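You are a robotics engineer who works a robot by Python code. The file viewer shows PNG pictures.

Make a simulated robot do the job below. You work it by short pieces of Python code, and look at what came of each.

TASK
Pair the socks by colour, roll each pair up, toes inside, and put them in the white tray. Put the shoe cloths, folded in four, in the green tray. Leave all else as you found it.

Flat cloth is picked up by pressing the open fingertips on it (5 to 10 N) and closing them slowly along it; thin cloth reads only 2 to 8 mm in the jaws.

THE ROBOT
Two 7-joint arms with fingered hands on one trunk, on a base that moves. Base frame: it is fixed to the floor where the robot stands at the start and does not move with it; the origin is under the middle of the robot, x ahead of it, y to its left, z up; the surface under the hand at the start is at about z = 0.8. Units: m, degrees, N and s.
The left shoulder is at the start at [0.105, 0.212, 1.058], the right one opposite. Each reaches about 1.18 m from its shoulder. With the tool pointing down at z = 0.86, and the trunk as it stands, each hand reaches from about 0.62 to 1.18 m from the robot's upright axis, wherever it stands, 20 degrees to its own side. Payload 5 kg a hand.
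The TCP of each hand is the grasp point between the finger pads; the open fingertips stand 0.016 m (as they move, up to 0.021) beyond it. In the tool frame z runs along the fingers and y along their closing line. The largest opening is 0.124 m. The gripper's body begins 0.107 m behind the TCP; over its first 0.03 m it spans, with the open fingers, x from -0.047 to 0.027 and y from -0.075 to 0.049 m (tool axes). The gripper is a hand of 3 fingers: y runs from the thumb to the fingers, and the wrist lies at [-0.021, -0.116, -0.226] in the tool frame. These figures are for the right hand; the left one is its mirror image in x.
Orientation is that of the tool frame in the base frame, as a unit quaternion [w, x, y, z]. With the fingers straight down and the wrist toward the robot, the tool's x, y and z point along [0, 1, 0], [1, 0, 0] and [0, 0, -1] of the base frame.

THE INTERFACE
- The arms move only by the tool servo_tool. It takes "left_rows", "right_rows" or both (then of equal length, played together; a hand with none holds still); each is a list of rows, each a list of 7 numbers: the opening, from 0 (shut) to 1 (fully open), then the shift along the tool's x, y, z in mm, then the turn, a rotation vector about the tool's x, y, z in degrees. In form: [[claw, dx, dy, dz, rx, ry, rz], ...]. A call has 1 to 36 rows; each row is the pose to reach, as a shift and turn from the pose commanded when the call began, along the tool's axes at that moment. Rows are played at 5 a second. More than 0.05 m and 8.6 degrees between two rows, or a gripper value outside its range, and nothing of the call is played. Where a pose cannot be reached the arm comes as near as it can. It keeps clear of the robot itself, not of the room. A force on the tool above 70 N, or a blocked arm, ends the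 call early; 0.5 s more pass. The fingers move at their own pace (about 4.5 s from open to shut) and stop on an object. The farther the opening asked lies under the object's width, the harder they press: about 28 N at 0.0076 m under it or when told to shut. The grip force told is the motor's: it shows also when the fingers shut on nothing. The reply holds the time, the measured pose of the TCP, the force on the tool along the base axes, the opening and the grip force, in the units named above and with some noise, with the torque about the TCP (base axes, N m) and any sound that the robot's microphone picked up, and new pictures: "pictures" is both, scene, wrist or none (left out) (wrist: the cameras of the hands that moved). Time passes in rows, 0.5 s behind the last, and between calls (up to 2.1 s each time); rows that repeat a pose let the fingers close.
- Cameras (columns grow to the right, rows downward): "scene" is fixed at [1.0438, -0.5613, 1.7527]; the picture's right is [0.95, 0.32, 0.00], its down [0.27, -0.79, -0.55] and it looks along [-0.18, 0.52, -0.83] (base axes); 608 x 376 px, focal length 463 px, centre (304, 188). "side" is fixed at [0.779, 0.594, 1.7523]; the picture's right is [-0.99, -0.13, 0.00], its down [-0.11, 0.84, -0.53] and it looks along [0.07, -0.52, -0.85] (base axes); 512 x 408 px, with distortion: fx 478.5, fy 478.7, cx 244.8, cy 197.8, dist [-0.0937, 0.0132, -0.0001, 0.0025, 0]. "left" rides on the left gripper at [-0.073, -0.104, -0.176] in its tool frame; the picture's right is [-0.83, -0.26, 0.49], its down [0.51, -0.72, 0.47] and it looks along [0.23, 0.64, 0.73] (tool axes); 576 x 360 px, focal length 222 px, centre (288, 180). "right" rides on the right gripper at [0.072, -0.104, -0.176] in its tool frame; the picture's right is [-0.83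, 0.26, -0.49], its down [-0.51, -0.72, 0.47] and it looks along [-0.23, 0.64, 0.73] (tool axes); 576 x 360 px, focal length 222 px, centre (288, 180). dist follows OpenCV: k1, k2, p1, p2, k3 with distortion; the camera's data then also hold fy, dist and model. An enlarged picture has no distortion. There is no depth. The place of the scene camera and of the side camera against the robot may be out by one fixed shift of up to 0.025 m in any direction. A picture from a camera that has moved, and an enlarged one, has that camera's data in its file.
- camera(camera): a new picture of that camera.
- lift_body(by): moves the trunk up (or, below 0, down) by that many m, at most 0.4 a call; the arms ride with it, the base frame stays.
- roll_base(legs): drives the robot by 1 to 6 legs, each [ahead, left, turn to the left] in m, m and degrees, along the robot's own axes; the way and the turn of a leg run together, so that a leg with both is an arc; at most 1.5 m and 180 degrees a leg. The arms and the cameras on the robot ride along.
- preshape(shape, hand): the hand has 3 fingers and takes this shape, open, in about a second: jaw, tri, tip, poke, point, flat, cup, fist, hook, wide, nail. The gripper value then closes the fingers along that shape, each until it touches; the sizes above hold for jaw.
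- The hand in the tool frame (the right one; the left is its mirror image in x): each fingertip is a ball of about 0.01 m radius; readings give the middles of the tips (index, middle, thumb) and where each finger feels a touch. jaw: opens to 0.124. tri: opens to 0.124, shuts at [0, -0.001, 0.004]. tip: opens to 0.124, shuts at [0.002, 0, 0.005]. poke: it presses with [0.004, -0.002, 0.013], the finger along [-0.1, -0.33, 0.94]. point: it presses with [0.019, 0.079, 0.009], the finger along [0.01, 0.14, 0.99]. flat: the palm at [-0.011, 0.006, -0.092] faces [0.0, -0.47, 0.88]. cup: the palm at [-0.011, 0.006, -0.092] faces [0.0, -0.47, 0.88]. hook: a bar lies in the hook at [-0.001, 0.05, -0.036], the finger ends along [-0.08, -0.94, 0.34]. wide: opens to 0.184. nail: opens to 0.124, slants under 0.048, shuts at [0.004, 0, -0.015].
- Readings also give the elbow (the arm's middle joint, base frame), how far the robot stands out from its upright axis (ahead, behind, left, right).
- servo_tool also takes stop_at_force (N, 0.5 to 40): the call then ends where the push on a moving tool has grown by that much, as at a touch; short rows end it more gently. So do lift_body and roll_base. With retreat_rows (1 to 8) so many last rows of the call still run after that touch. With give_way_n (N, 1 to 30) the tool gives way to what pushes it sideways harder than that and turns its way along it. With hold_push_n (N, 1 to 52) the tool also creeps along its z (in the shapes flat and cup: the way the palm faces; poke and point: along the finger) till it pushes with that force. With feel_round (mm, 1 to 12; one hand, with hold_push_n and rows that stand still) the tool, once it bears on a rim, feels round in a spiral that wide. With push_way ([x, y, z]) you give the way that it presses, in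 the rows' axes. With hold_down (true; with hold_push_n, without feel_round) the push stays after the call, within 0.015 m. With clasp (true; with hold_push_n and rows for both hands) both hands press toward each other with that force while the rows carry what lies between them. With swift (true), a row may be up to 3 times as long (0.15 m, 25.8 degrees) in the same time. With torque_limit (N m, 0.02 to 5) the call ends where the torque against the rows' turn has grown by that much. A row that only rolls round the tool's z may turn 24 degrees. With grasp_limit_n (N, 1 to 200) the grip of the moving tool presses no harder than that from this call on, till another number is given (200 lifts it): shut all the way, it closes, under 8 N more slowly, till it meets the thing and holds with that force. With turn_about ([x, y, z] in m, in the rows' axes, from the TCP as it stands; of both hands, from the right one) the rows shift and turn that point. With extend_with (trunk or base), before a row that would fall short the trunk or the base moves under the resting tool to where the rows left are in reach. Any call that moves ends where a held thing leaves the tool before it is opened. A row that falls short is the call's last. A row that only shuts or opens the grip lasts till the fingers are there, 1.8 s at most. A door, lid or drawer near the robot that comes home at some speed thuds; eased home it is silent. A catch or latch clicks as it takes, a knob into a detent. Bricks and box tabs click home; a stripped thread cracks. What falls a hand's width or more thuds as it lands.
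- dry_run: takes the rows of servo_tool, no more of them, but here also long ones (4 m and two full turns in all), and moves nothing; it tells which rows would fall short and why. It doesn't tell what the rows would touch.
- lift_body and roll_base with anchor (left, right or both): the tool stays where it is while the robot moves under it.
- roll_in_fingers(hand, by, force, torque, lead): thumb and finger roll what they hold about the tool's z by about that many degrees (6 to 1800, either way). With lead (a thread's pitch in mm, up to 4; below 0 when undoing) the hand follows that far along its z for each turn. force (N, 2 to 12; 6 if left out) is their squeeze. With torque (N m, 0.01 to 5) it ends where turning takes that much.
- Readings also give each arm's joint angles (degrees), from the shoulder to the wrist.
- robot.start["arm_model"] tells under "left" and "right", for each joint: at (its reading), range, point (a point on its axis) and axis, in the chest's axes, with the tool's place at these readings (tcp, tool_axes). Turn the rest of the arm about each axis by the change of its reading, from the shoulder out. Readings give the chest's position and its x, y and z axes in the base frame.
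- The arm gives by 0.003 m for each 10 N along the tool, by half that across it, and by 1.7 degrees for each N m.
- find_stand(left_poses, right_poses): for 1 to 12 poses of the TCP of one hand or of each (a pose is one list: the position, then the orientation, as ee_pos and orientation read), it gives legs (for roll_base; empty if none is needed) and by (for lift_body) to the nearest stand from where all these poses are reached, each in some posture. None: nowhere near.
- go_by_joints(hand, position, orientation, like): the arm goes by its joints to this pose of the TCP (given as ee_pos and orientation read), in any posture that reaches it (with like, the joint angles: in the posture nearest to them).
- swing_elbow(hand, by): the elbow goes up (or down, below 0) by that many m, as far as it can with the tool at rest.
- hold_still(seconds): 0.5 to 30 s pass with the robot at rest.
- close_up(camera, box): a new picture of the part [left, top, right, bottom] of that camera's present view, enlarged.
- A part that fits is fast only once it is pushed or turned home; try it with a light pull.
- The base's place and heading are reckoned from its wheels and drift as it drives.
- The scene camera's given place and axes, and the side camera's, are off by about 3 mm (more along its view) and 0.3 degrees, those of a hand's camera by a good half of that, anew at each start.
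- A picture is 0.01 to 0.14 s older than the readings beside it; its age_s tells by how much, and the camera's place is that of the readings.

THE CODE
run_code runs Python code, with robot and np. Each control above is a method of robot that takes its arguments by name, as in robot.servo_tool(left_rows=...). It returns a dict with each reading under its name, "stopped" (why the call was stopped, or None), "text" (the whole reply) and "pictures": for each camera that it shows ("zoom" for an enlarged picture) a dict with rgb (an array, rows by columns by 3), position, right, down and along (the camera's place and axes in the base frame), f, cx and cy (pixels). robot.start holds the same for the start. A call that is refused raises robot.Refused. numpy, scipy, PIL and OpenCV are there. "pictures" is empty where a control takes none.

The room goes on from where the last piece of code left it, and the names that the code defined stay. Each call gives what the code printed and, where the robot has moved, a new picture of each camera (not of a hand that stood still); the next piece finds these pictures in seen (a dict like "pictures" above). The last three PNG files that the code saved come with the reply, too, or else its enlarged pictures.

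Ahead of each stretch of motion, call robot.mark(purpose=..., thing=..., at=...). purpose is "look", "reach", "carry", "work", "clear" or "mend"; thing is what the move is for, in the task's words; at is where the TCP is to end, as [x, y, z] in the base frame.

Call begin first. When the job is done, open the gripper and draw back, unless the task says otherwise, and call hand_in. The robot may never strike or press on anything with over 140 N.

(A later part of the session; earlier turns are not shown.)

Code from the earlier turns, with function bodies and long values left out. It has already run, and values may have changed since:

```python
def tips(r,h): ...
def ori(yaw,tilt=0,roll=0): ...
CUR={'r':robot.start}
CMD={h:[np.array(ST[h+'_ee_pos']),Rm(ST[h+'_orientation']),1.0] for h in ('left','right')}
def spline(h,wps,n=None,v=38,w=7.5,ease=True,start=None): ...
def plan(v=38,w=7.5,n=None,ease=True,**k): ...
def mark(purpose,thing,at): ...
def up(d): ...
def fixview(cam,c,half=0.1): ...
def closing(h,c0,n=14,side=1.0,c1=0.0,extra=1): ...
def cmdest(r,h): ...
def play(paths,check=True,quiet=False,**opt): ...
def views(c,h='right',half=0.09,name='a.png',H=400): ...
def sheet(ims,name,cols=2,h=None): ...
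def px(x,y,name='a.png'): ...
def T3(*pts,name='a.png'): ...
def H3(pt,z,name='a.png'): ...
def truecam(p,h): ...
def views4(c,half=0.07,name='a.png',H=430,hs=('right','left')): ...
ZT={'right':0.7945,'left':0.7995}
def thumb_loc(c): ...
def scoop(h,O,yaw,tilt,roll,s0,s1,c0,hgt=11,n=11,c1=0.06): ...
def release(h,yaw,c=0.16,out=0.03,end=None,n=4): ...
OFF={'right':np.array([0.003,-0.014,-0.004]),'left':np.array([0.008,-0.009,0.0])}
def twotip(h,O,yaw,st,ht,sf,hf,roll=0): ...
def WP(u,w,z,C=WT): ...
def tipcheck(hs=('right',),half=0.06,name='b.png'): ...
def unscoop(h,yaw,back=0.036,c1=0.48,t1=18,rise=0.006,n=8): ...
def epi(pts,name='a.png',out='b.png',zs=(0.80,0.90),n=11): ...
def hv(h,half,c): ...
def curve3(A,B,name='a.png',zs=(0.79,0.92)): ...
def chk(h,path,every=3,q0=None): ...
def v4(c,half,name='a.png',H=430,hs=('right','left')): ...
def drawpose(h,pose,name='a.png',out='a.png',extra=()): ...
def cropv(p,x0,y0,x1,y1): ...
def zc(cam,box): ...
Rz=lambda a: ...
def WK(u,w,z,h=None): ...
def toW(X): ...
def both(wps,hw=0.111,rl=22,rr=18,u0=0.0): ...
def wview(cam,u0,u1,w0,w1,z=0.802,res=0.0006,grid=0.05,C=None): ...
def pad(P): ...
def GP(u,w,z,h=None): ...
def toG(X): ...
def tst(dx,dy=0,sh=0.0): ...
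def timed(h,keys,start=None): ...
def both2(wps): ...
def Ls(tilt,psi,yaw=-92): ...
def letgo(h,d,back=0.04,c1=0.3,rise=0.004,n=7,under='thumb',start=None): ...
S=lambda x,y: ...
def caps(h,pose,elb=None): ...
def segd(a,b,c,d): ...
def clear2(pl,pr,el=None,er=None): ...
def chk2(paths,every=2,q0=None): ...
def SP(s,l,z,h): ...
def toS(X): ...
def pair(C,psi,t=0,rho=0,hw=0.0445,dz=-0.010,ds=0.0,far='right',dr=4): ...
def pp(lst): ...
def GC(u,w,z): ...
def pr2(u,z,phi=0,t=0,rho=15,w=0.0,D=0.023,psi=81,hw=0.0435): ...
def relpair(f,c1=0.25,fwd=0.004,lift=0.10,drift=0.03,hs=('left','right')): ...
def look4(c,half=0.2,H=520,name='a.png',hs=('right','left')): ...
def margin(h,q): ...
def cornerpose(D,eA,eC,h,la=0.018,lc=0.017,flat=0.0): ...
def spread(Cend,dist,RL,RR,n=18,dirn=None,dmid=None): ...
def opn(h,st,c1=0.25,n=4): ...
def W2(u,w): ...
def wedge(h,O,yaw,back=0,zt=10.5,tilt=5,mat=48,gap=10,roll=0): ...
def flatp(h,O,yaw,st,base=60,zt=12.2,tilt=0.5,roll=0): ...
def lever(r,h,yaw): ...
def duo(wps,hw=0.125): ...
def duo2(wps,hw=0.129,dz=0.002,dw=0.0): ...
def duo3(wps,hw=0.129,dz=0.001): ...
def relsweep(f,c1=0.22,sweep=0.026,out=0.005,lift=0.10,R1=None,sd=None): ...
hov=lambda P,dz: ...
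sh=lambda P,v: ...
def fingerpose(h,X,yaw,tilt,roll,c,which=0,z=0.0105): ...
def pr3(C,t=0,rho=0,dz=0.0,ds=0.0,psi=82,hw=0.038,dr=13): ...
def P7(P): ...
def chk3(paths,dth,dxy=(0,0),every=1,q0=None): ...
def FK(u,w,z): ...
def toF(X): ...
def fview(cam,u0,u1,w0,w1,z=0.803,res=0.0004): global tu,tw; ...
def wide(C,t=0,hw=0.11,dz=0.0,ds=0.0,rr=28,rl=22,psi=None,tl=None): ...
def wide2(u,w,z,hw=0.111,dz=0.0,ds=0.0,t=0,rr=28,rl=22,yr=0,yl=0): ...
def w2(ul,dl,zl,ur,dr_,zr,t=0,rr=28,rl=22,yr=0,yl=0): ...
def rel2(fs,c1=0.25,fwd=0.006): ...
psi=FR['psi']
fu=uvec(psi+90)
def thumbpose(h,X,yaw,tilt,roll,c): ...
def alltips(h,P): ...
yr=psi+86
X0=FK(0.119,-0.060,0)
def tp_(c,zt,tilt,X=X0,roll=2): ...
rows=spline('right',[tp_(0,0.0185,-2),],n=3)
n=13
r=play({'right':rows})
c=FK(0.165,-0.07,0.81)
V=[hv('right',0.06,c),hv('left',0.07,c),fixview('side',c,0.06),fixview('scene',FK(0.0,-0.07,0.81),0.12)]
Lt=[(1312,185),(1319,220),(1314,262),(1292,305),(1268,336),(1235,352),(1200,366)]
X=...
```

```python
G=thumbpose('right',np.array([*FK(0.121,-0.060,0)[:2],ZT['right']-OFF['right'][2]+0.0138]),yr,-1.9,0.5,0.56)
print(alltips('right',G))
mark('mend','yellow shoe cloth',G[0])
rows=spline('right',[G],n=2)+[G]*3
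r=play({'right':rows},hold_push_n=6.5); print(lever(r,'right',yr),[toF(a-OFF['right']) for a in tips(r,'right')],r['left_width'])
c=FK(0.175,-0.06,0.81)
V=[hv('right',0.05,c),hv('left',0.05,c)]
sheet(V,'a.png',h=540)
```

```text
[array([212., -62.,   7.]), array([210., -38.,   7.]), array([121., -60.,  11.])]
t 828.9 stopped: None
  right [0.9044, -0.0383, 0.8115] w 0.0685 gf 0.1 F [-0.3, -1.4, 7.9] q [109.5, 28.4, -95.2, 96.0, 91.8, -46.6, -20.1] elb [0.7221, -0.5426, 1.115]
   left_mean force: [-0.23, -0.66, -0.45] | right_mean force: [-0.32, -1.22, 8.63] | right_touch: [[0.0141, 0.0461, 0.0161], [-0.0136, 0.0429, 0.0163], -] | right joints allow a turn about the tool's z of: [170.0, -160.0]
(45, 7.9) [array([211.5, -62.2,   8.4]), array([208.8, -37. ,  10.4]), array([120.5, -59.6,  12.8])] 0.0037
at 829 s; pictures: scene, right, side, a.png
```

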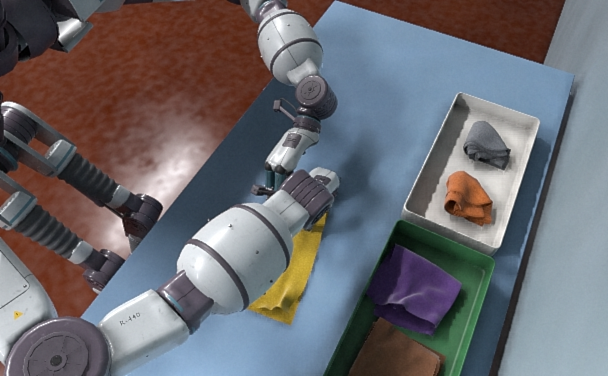

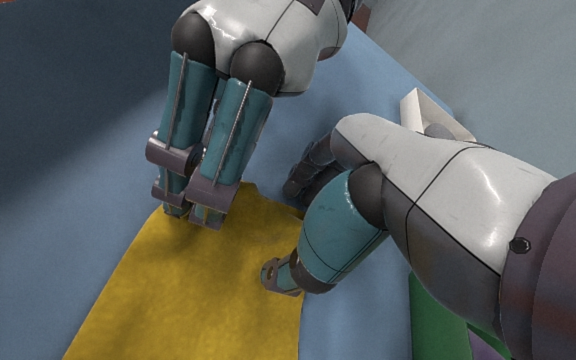

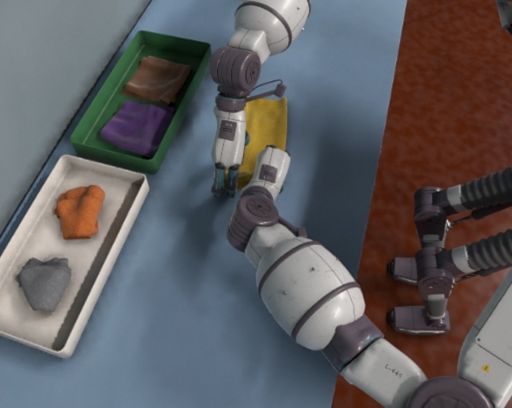

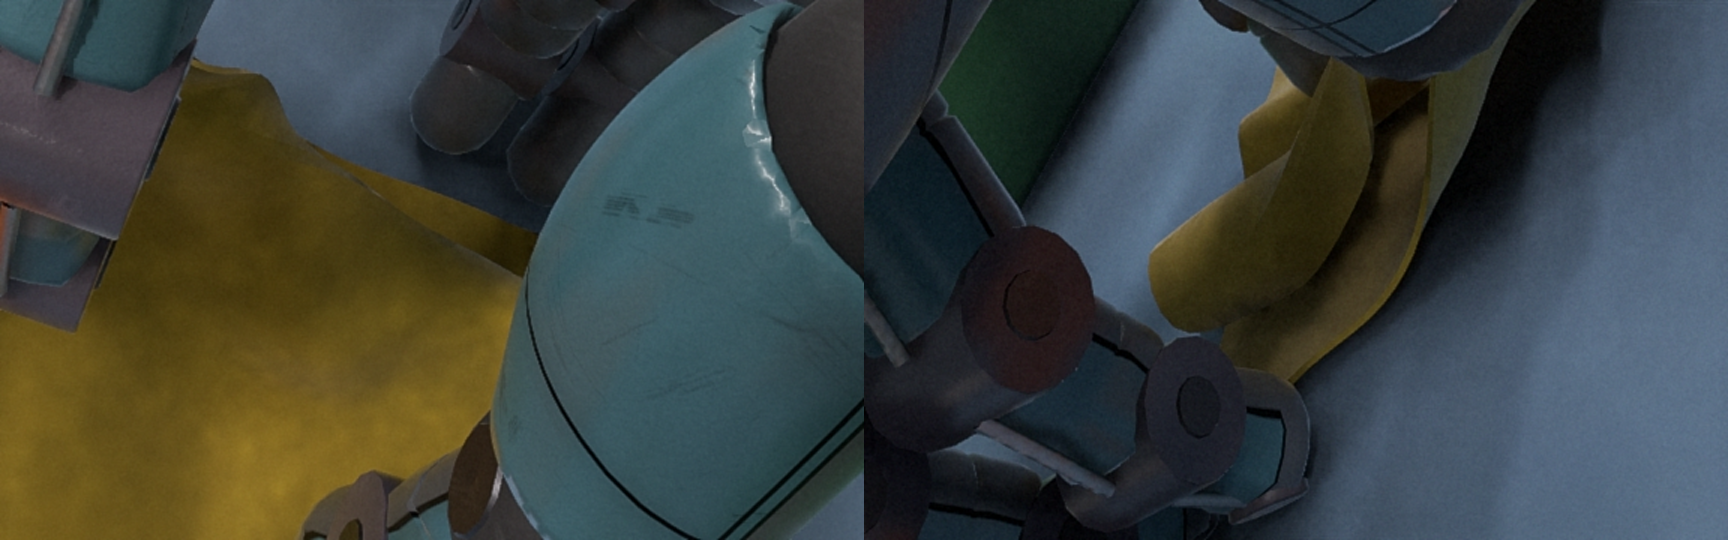

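```python
p,R,c=CMD['right']; R2=ori(yr,-0.3,0.0); fl=np.array([-0.004,0.045,0.005])
p2=p+R@fl-R2@fl+up(0.0004)
r=play({'right':[(p2,R2,c)]*3},hold_push_n=7); print(lever(r,'right',yr),[toF(a-OFF['right']) for a in tips(r,'right')])
```

```text
t 829.7 stopped: None
  right [0.9041, -0.0389, 0.8111] w 0.0698 gf 0.1 F [-1.4, -0.5, 7.6] q [109.1, 29.0, -95.0, 96.6, 91.3, -45.6, -20.4] elb [0.7189, -0.5481, 1.113]
   left_mean force: [-0.19, -0.59, -0.41] | right_mean force: [-1.14, -0.27, 7.5] | right_touch: [-, [-0.0122, 0.0425, 0.0162], [0.0053, -0.0517, 0.0161]] | right joints allow a turn about the tool's z of: [170.0, -160.0]
(21, 7.6) [array([212. , -60.8,   8.9]), array([209.3, -39. ,   9.7]), array([119.9, -59.8,  11.6])]
at 830 s; pictures: scene, side
```

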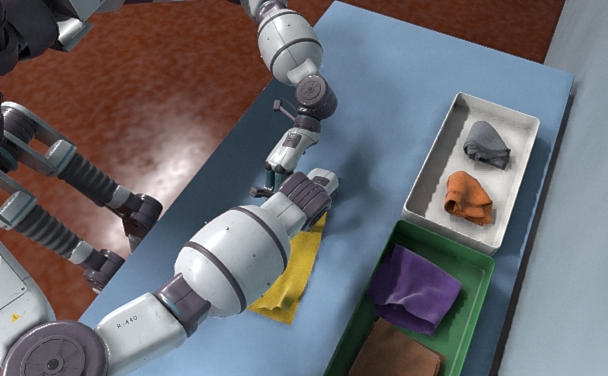

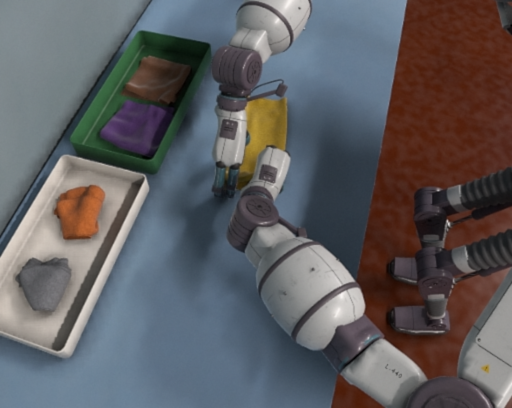

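```python
R3_=ori(yr,-0.3,0.4)
rows=[(p,R3_,c) for p,R,c in closing('right',0.56,n=16,side=-1)]
chk2({'right':rows},every=8)
mark('mend','yellow shoe cloth',rows[-1][0])
r=play({'right':rows},hold_push_n=7); print(lever(r,'right',yr),[toF(a-OFF['right']) for a in tips(r,'right')],r['left_width'],r['left_contact_force'])
c=FK(0.135,-0.06,0.815)
V=[hv('right',0.06,c),hv('left',0.06,c),fixview('side',c,0.05),fixview('scene',FK(0.02,-0.05,0.81),0.12)]
sheet(V,'a.png',h=540)
```

```text
0 (np.float64(0.024), 6, 3) {'left': (0, 0, 109), 'right': (0, 0, 96)}
8 (np.float64(0.027), 6, 3) {'left': (0, 0, 109), 'right': (0, 0, 97)}
16 (np.float64(0.029), 5, 3) {'left': (0, 0, 109), 'right': (0, 0, 98)}
{'left': array([ 79.,  59., -67., 109., 131., -44., -83.]), 'right': array([109.,  32., -95.,  98.,  93., -46., -23.])}
t 833.5 stopped: None
  right [0.8999, -0.0691, 0.8107] w 0.0109 gf 28.2 F [-1.1, 1.4, 8.6] q [108.2, 32.5, -94.1, 98.4, 92.5, -46.2, -22.7] elb [0.705, -0.5729, 1.1101]
   left_mean force: [-0.05, -0.59, -0.27] | right_mean force: [-0.67, 1.68, 8.11] | right joints allow a turn about the tool's z of: [170.0, -160.0]
(12, 8.6) [array([151.1, -66.5,   9.6]), array([148.7, -42.2,  10.3]), array([131.7, -60.1,  13.5])] 0.0037 [0.1, -0.6, -0.2]
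at 834 s; pictures: scene, right, side, a.png
```

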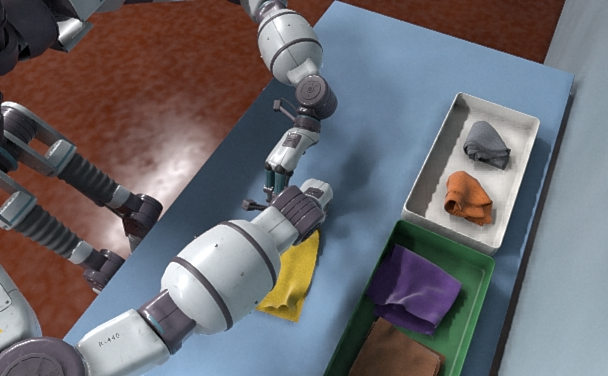

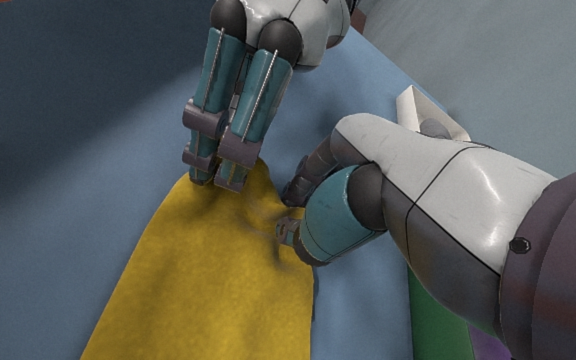

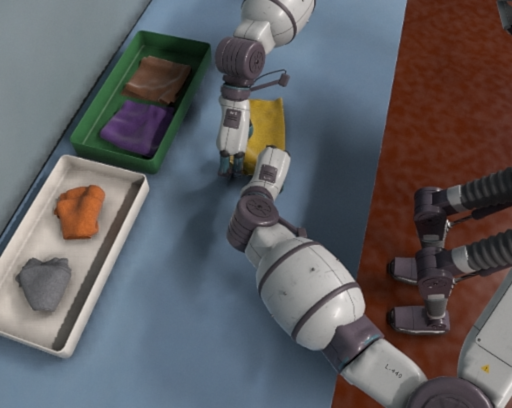

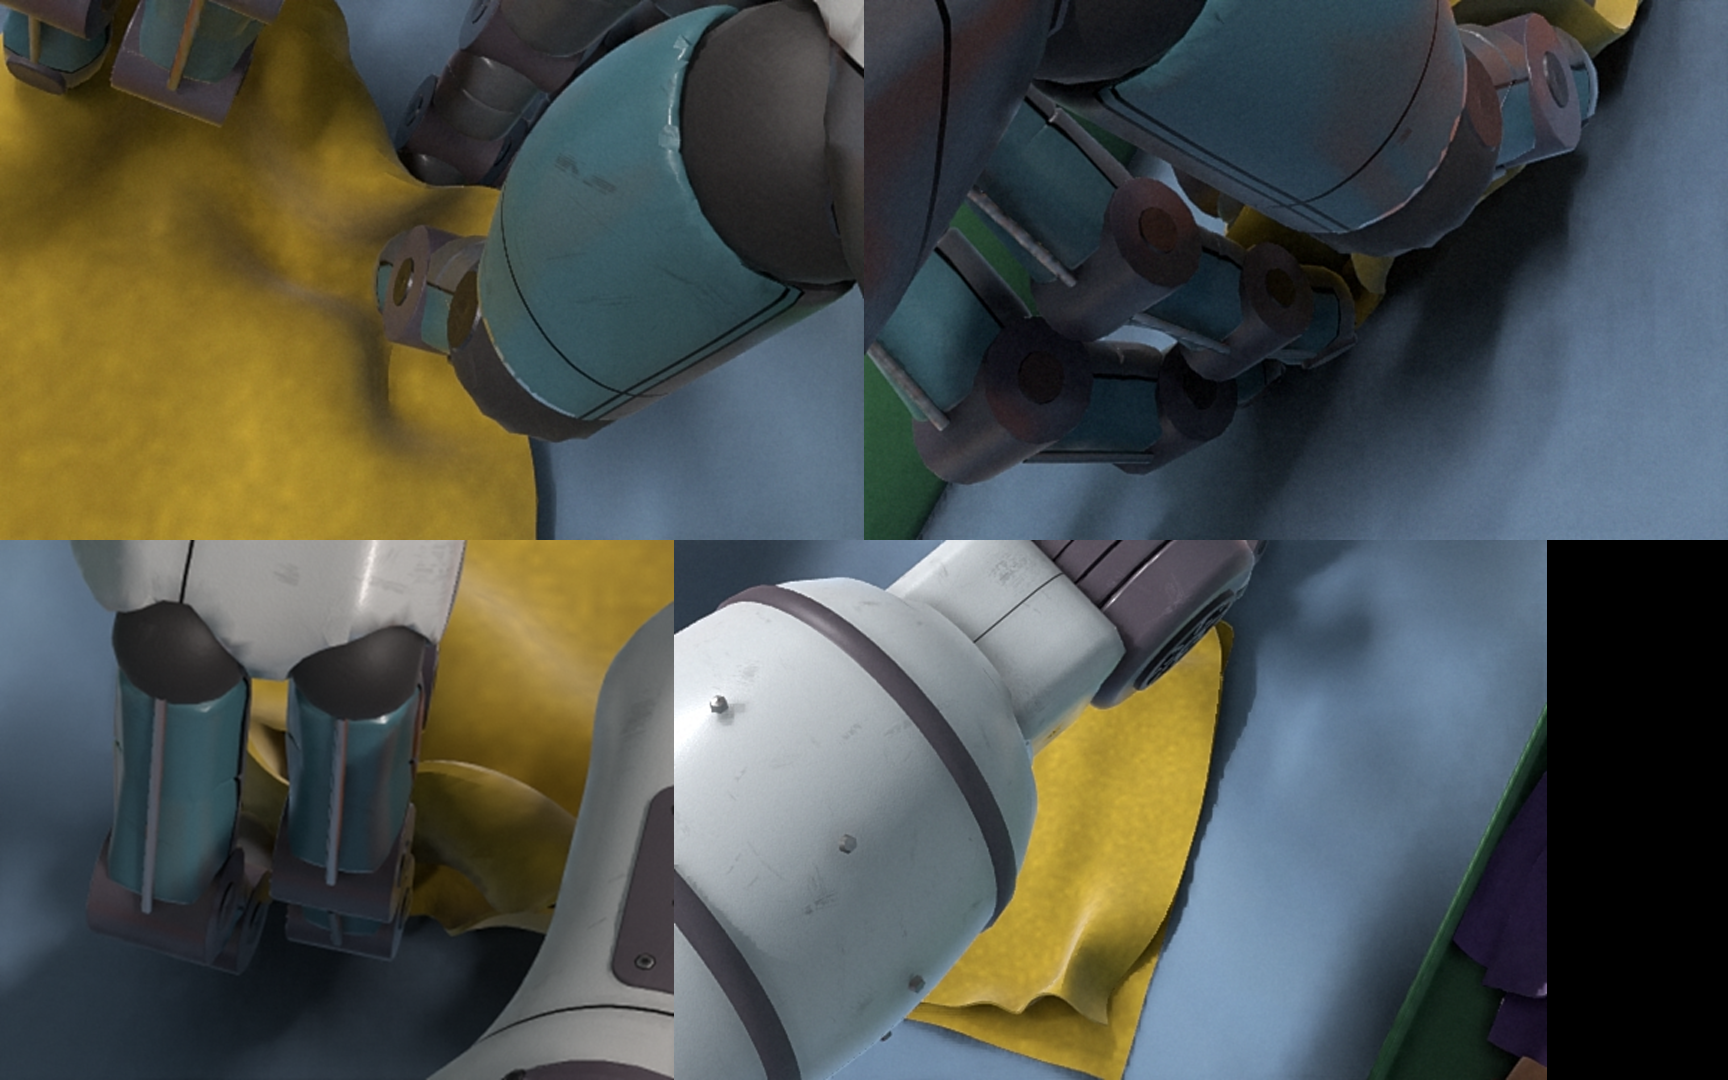

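```python
CMD['right'][0]=np.array(CUR['r']['right_ee_pos'])
pr_=CMD['right'][0]
WL=[(FK(0.139,-0.137,0.853)+OFF['left'],ori(psi-95,22,8),0),(FK(0.085,-0.131,0.925)+OFF['left'],ori(psi-94,4,8),0)]
WR=[(pr_+up(0.017)-fu*0.012,ori(yr,0,2),0),(FK(0.080,-0.052,0.900)+OFF['right'],ori(yr,0,5),0)]
P={'left':timed('left',[(3,)+WL[0],(9,)+WL[1]]),'right':timed('right',[(3,)+WR[0],(9,)+WR[1]])}
chk2(P,every=3); print([round(np.linalg.norm((a[0]-OFF['left'])-(b[0]-OFF['right']))*1000) for a,b in zip(P['left'],P['right'])])
mark('carry','yellow shoe cloth',FK(0.082,-0.09,0.912))
r=play(P)
c=FK(0.07,-0.07,0.87)
V=[hv('right',0.08,c),hv('left',0.08,c),fixview('side',c,0.07),fixview('scene',FK(0.0,-0.05,0.83),0.12)]
sheet(V,'a.png',h=540)
```

```text
0 (np.float64(0.028), 5, 6) {'left': (0, 0, 110), 'right': (0, 0, 98)}
3 (np.float64(0.027), 5, 6) {'left': (0, 0, 113), 'right': (0, 0, 98)}
6 (np.float64(0.028), 6, 6) {'left': (0, 0, 116), 'right': (0, 0, 99)}
8 (np.float64(0.029), 6, 6) {'left': (0, 0, 117), 'right': (0, 0, 99)}
{'left': array([107.,  50., -81., 118.,  98., -54., -37.]), 'right': array([112.,  38., -89.,  99., 104., -55., -27.])}
[82, 82, 83, 83, 83, 83, 83, 83, 83]
t 835.8 stopped: None
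  left [0.8236, -0.1071, 0.9276] w 0.0037 gf 28.2 F [0.4, -0.5, -0.6] q [107.1, 49.8, -81.2, 117.9, 97.9, -53.8, -36.3] elb [0.6281, 0.4199, 1.128]
  right [0.9042, -0.127, 0.8924] w 0.0059 gf 28.1 F [-1.0, 0.4, 0.2] q [111.9, 38.4, -89.1, 99.6, 103.9, -54.8, -27.7] elb [0.685, -0.6161, 1.143]
   left joints allow a turn about the tool's z of: [160.0, -170.0] | right joints allow a turn about the tool's z of: [80.0, -150.0]
at 836 s; pictures: scene, right, left, side, a.png
```

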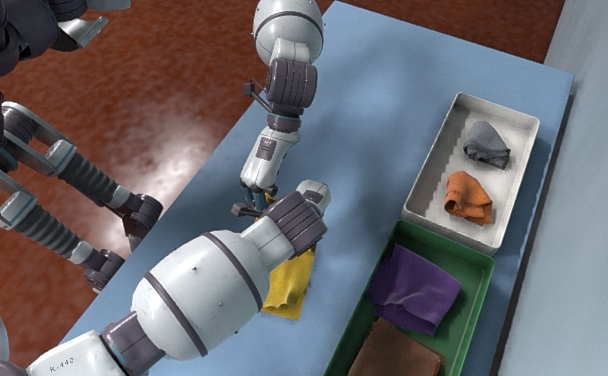

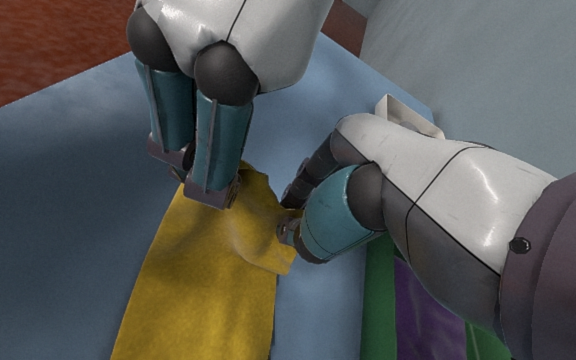

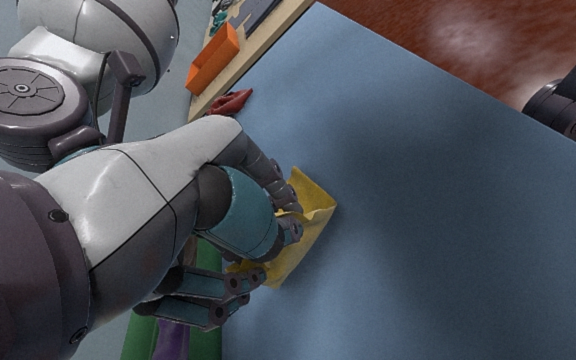

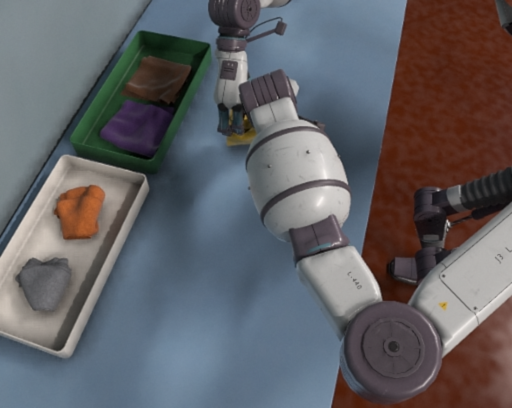

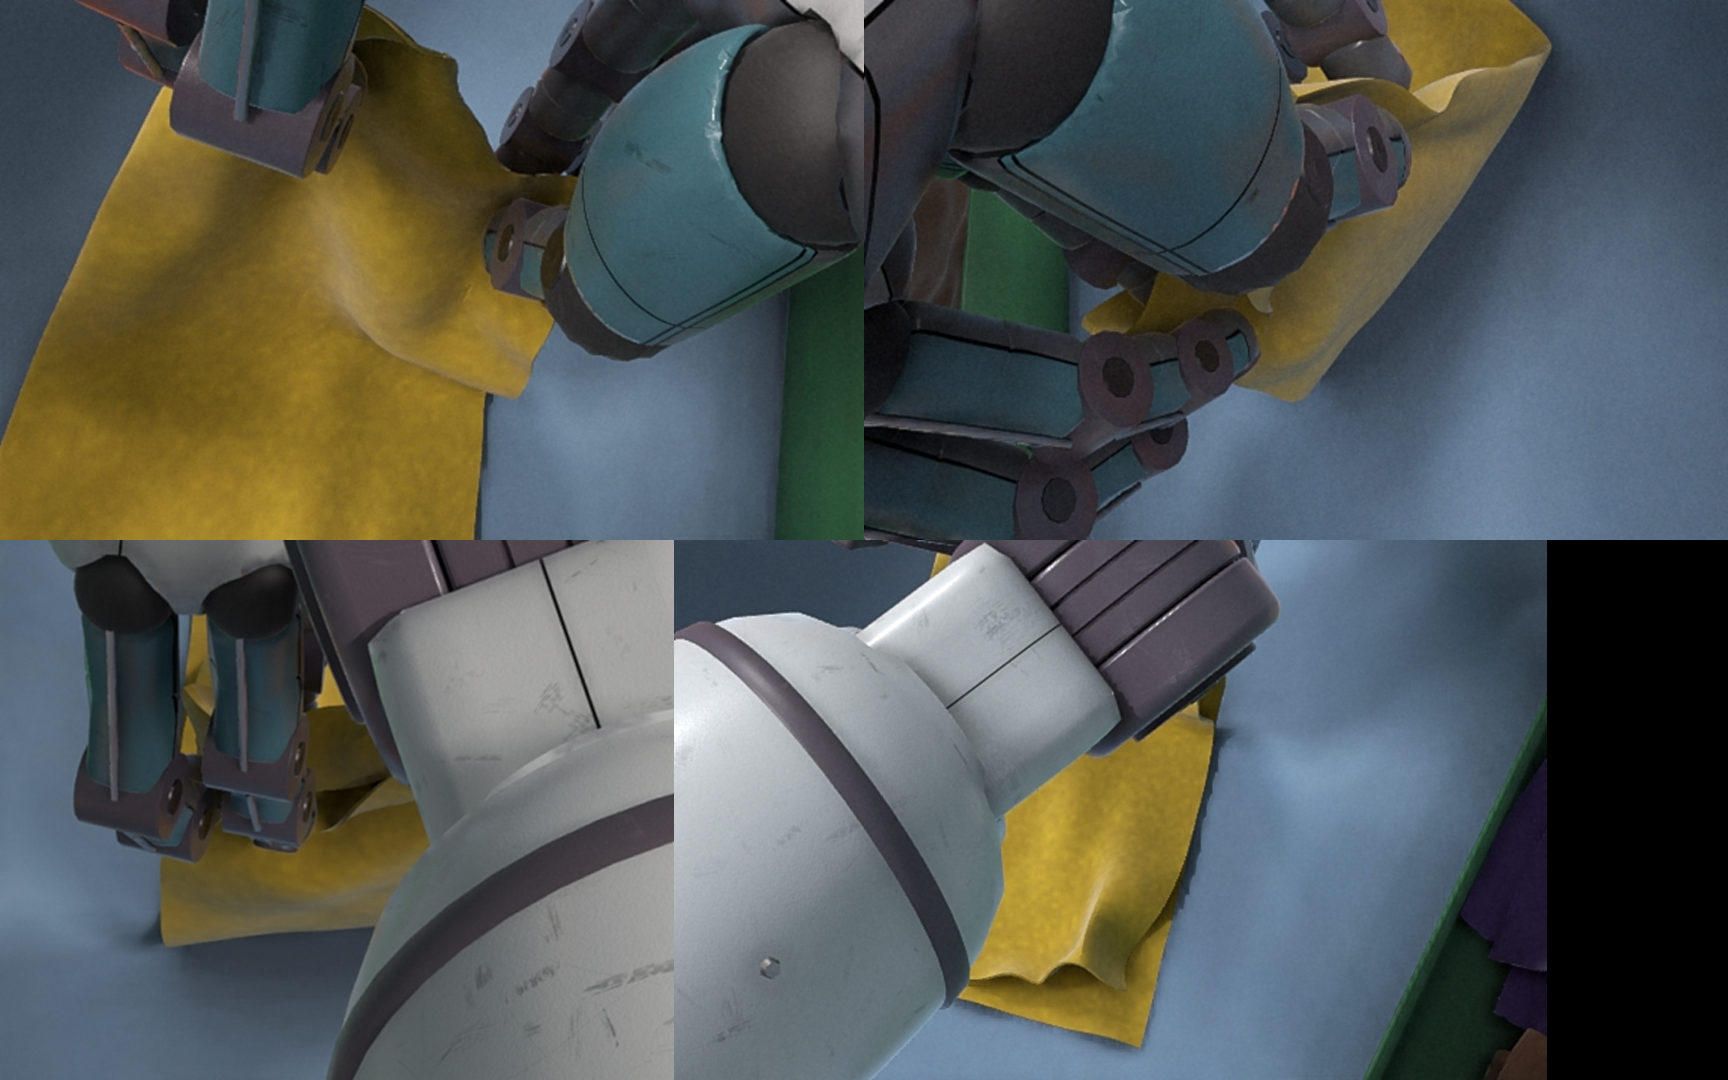

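```python
for nm,pts in [('bulge',((165,945),(1295,400))),('bot edge',((162,862),(1232,384))),('top S',((520,397),(1090,322))),('top S2',((522,395),(1222,680)))]:
    X,e=T3(*pts); print(nm,toF(X),e)
for nm,pt,z in [('bot corner',(1141,1047),0.802),('top corner',(1123,990),0.806),('kink',(1213,735),0.806),('kinkR',(486,395),0.808)]:
    print(nm,toF(H3(pt,z)))
print([toF(a-OFF['right']) for a in tips(CUR['r'],'right')])
```

```text
bulge [ 83.1 -25.3  22.4] [0.0027 0.0027]
bot edge [ 81.4 -25.4  53.9] [0.0014 0.0014]
top S [ 50.6 -24.2  87.6] [0.019 0.019]
top S2 [ 58.5 -24.3  53.5] [0.0081 0.0081]
bot corner [-85.2  -1.2   2. ]
top corner [-66.1 -17.2   6. ]
kink [ 61.8 -24.3   6. ]
kinkR [ 60.6 -23.    8. ]
[array([ 93. , -57.8,  91.2]), array([ 90.7, -35.6,  90.4]), array([ 74. , -52.5,  94.1])]
at 836 s; pictures: none, as the robot has not moved
```

```python
def pq(C,psi_=82,phi=0,t=0,rho=6,D=0.025,hw=0.0385,dr=13): return pair(C,psi_,t,rho,hw=hw,dz=-D*np.cos(np.radians(phi)),ds=D*np.sin(np.radians(phi)),dr=dr)
print(toG(FK(-0.088,-0.07,0.8)),toG(FK(0.082,-0.09,0.9)))
W=[pq(FK(0.02,-0.083,0.995),83,-8,rho=2),pq(FK(-0.03,-0.06,1.075),82,0,rho=3),pq(GC(0.005,-0.19,1.145),81,0,rho=5)]
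P=plan(v=26,**pp(W)); print(len(P['left'])); q=chk2(P,every=3)
F0=0.82
W2_=[pq(GC(0.0,-0.01,1.15),81,rho=9),pq(GC(0.0,-0.0,1.09),81,rho=9),pq(GC(-0.06,0,F0+0.21),81,15,rho=8),pq(GC(-0.16,0,F0+0.15),81,25,rho=7),pq(GC(-0.14,0,F0+0.112),81,-5,rho=8),pq(GC(-0.10,0,F0+0.086),81,-45,-5,rho=8),pq(GC(-0.05,0,F0+0.035),81,-82,-8,rho=8)]
chk2({h:[w[h] for w in W2_] for h in ('left','right')},every=1,q0=q)
```

```text
[ -88.  -274.1    0. ] [  79.  -311.5  100. ]
15
0 (np.float64(0.031), 6, 6) {'left': (0, 0, 117), 'right': (0, 0, 99)}
3 (np.float64(0.029), 6, 6) {'left': (0, 0, 116), 'right': (0, 0, 101)}
6 (np.float64(0.026), 6, 6) {'left': (0, 0, 113), 'right': (0, 0, 100)}
9 (np.float64(0.027), 6, 6) {'left': (0, 0, 107), 'right': (0, 0, 96)}
12 (np.float64(0.027), 6, 6) {'left': (0, 0, 97), 'right': (0, 0, 85)}
14 (np.float64(0.027), 6, 6) {'left': (0, 0, 94), 'right': (0, 0, 81)}
{'left': array([125.,  30., -74.,  94., 108., -71., -37.]), 'right': array([126.,  38., -81.,  81., 116., -74., -37.])}
0 (np.float64(0.026), 6, 6) {'left': (0, 0, 58), 'right': (0, 0, 31)}
1 (np.float64(0.026), 6, 6) {'left': (0, 0, 59), 'right': (0, 0, 31)}
2 (np.float64(0.026), 6, 6) {'left': (0, 0, 57), 'right': (0, 0, 35)}
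3 (np.float64(0.026), 6, 6) {'left': (0, 0, 50), 'right': (0, 0, 33)}
4 (np.float64(0.026), 6, 6) {'left': (0, 0, 54), 'right': (0, 0, 35)}
5 (np.float64(0.026), 6, 6) {'left': (0, 0, 57), 'right': (0, 0, 34)}
6 (np.float64(0.025), 6, 6) {'left': (0, 0, 57), 'right': (0, 0, 30)}
{'left': array([104.,  14., -75.,  58., 106., -57., -71.]), 'right': array([112.,  18., -85.,  30., 111., -74., -75.])}
at 836 s; pictures: none, as the robot has not moved
```

```python
mark('carry','yellow shoe cloth',GC(0.005,-0.19,1.145))
r=play(P)
c=GC(0.0,-0.19,0.98)
V=[hv('right',0.17,c),hv('left',0.17,c),fixview('side',c,0.15),fixview('scene',c,0.16)]
sheet(V,'a.png',h=540)
```

```text
t 839.3 stopped: None
  left [0.9351, -0.1972, 1.1605] w 0.0037 gf 28.3 F [-0.1, -0.7, -0.2] q [124.2, 30.3, -73.5, 94.3, 107.3, -71.7, -37.0] elb [0.7262, 0.2881, 1.2439]
  right [1.0125, -0.2188, 1.1293] w 0.0059 gf 28.4 F [-0.5, 0.2, 0.0] q [125.3, 37.4, -79.8, 81.2, 115.7, -75.0, -36.8] elb [0.6901, -0.6089, 1.246]
   left joints allow a turn about the tool's z of: [110.0, -170.0] | right joints allow a turn about the tool's z of: [80.0, -110.0]
at 840 s; pictures: scene, right, left, side, a.png
```

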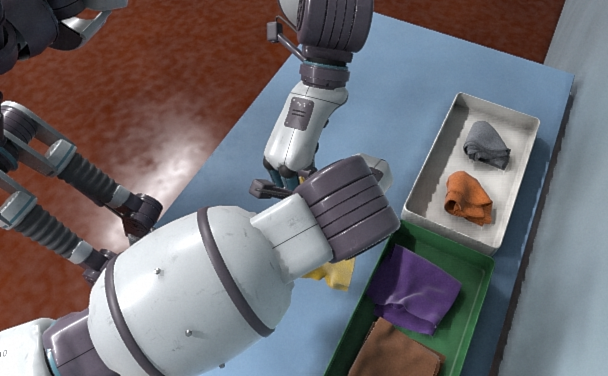

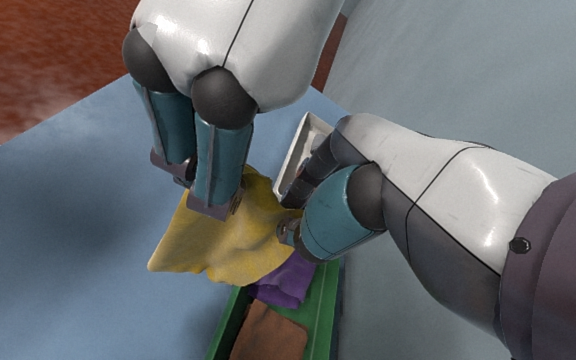

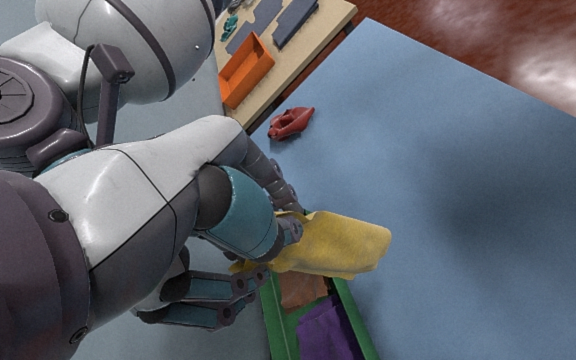

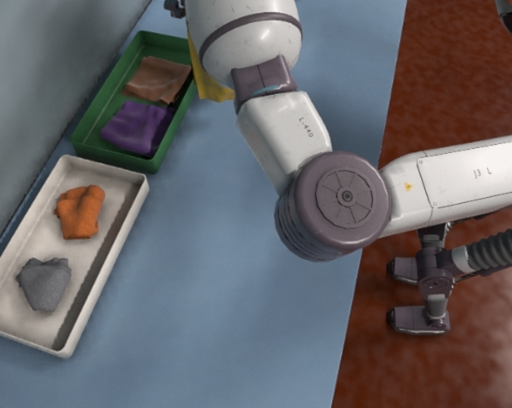

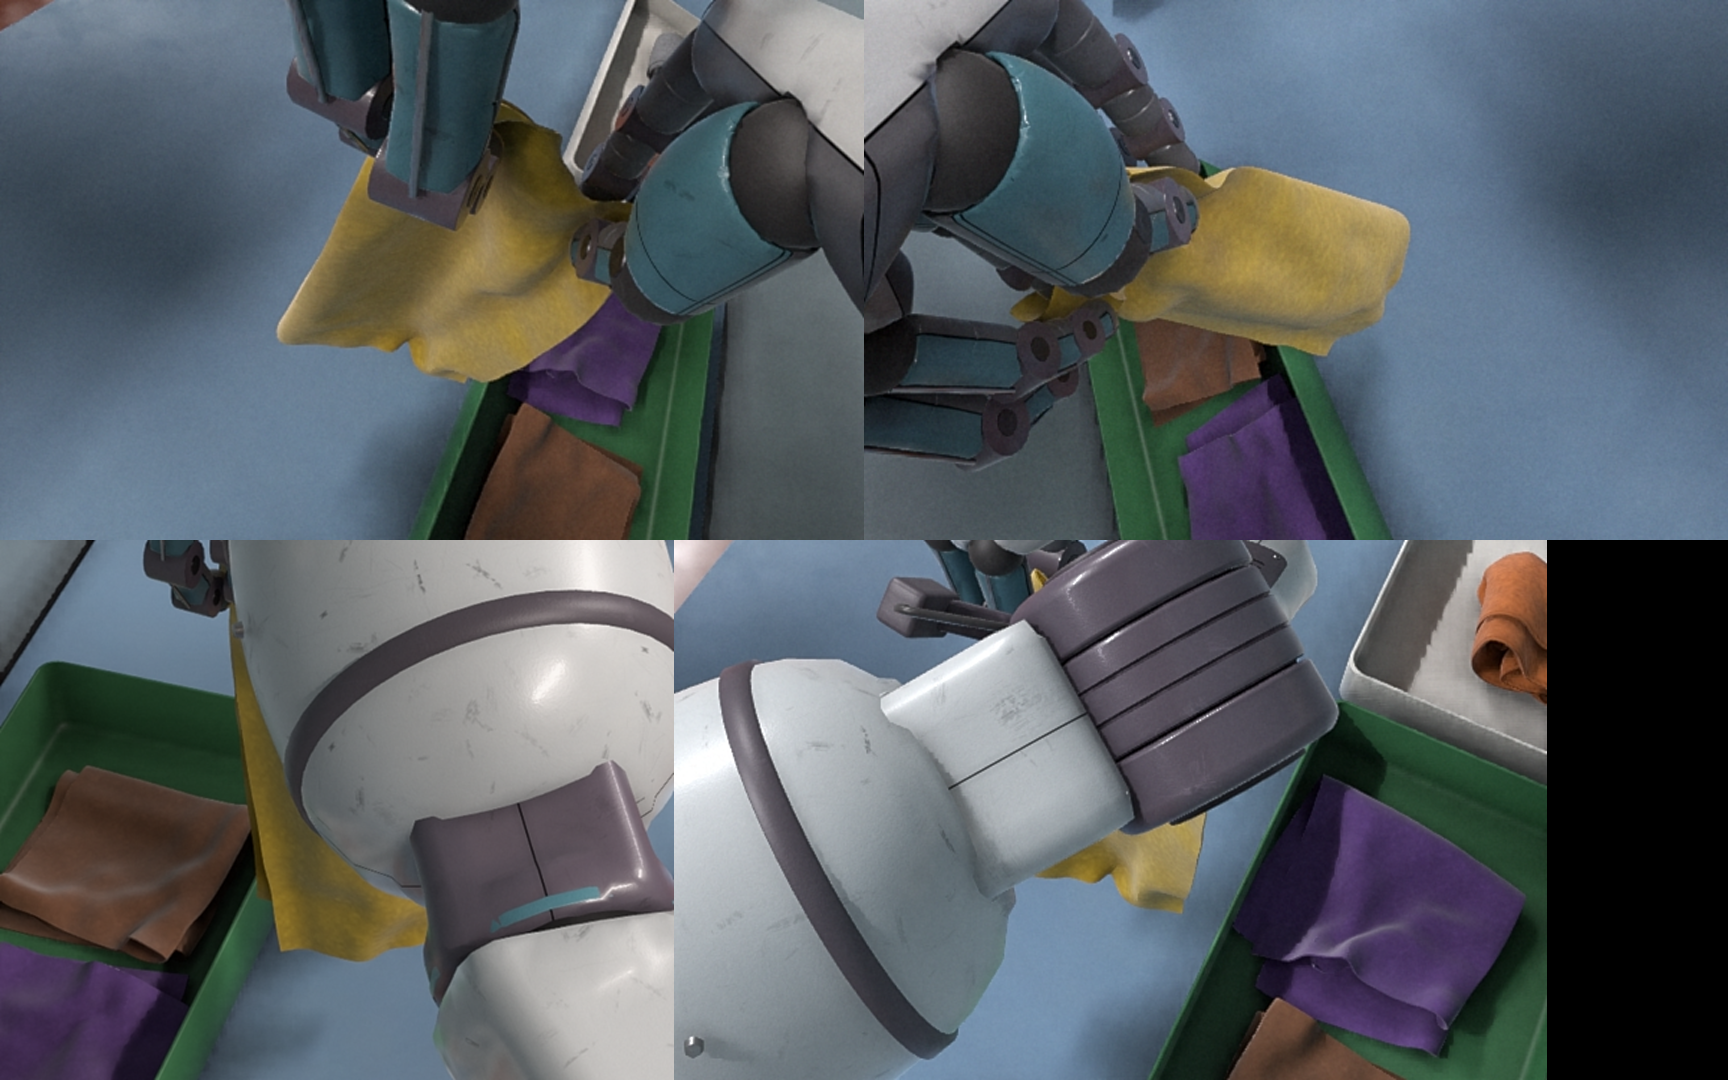

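```python
for nm,pts in [('bot corner',((280,950),(1183,912),(1326,355))),('bot corner R',((467,382),(1183,912))),('top corner',((258,895),(1190,888))),('top corner R',((485,381),(1190,888))),('tube end',((279,338),(1408,222))),('mid',((360,960),(1378,322)))]:
    X,e=T3(*pts); print(nm,toG(X),e)
for h in ('left','right'): print(h,toG(np.array(CUR['r'][h+'_ee_pos'])-OFF[h]))
V=[hv('right',0.09,GC(0,-0.19,0.89)),hv('left',0.09,GC(0,-0.19,0.89)),fixview('side',GC(0,-0.16,0.89),0.06),fixview('scene',GC(0,-0.17,0.89),0.06)]
sheet(V,'b.png',h=480)
```

```text
bot corner [  10.8 -140.5   61. ] [0.0055 0.0035 0.0046]
bot corner R [ -17.  -133.7  118.2] [0.0042 0.0042]
top corner [   7.7 -135.   107.5] [0.0004 0.0004]
top corner R [ -20.5 -132.2  163.5] [0.0051 0.0051]
tube end [ -33.7 -258.8   92.3] [0.0049 0.0049]
mid [  15.4 -198.5   79.5] [0.0027 0.0027]
left [   4.9 -228.3  357.5]
right [   5.  -152.   332.3]
at 842 s; pictures: b.png
```

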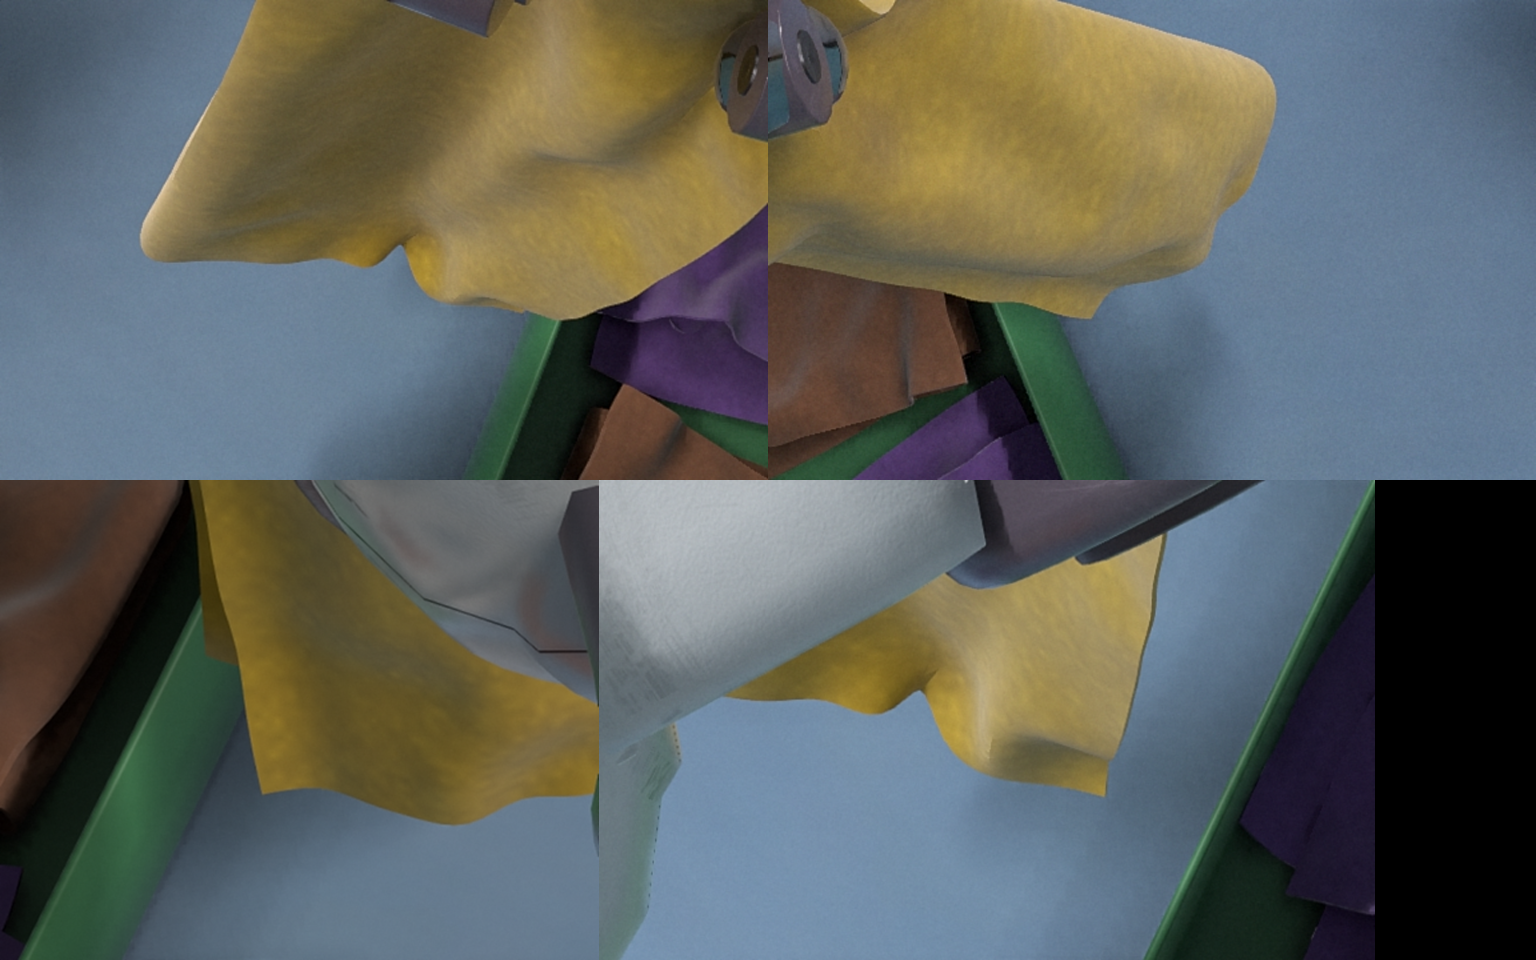

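```python
for nm,pts in [('bot corner',((262,793),(1092,318))),('top corner',((205,655),(1106,796),(523,311))),('top2',((205,655),(1106,796))),('tube end',((143,240),(1272,85))),('ripple',((402,244),(921,690)))]:
    X,e=T3(*pts,name='b.png'); print(nm,toG(X),e)
```

```text
bot corner [  11.  -150.    74.1] [0.002 0.002]
top corner [  -6.8 -132.7   99.3] [0.0003 0.0018 0.0016]
top2 [  -7.7 -132.9   98.5] [0.0008 0.0008]
tube end [ -29.3 -260.3   88.2] [0.0024 0.0024]
ripple [  -2.6 -184.9   99.1] [0.0018 0.0018]
at 842 s; pictures: none, as the robot has not moved
```

```python
W=[pq(GC(0.008,-0.11,1.16),76,rho=7),pq(GC(0.012,-0.02,1.15),70,rho=9),pq(GC(0.012,0.002,1.112),68,rho=10)]
P=plan(v=20,**pp(W)); print(len(P['left'])); q=chk2(P,every=3)
mark('carry','yellow shoe cloth',GC(0.012,0.002,1.112))
r=play(P)
c=GC(0.0,-0.005,0.85)
V=[hv('right',0.12,c),hv('left',0.12,c),fixview('side',c,0.10),fixview('scene',c,0.10)]
sheet(V,'a.png',h=540)
```

```text
13
0 (np.float64(0.026), 6, 6) {'left': (0, 0, 93), 'right': (0, 0, 80)}
3 (np.float64(0.026), 6, 6) {'left': (0, 0, 83), 'right': (0, 0, 71)}
6 (np.float64(0.026), 6, 6) {'left': (0, 0, 68), 'right': (0, 0, 58)}
9 (np.float64(0.026), 6, 6) {'left': (0, 0, 53), 'right': (0, 0, 45)}
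12 (np.float64(0.025), 6, 6) {'left': (0, 0, 50), 'right': (0, 0, 43)}
{'left': array([122.,  12., -72.,  50., 111., -81., -78.]), 'right': array([125.,  21., -82.,  44., 111., -72., -49.])}
t 845.1 stopped: None
  left [1.1281, -0.2109, 1.1279] w 0.0037 gf 27.8 F [0.2, -0.6, -0.4] q [123.0, 11.8, -71.4, 49.7, 111.1, -81.8, -77.9] elb [0.771, 0.141, 1.233]
  right [1.2017, -0.2494, 1.0968] w 0.0059 gf 28.0 F [0.0, 0.1, 0.3] q [125.3, 21.2, -81.3, 43.4, 110.5, -73.0, -49.2] elb [0.749, -0.4871, 1.2441]
   left joints allow a turn about the tool's z of: [30.0, -140.0] | right joints allow a turn about the tool's z of: [80.0, -20.0]
at 846 s; pictures: scene, right, left, side, a.png
```

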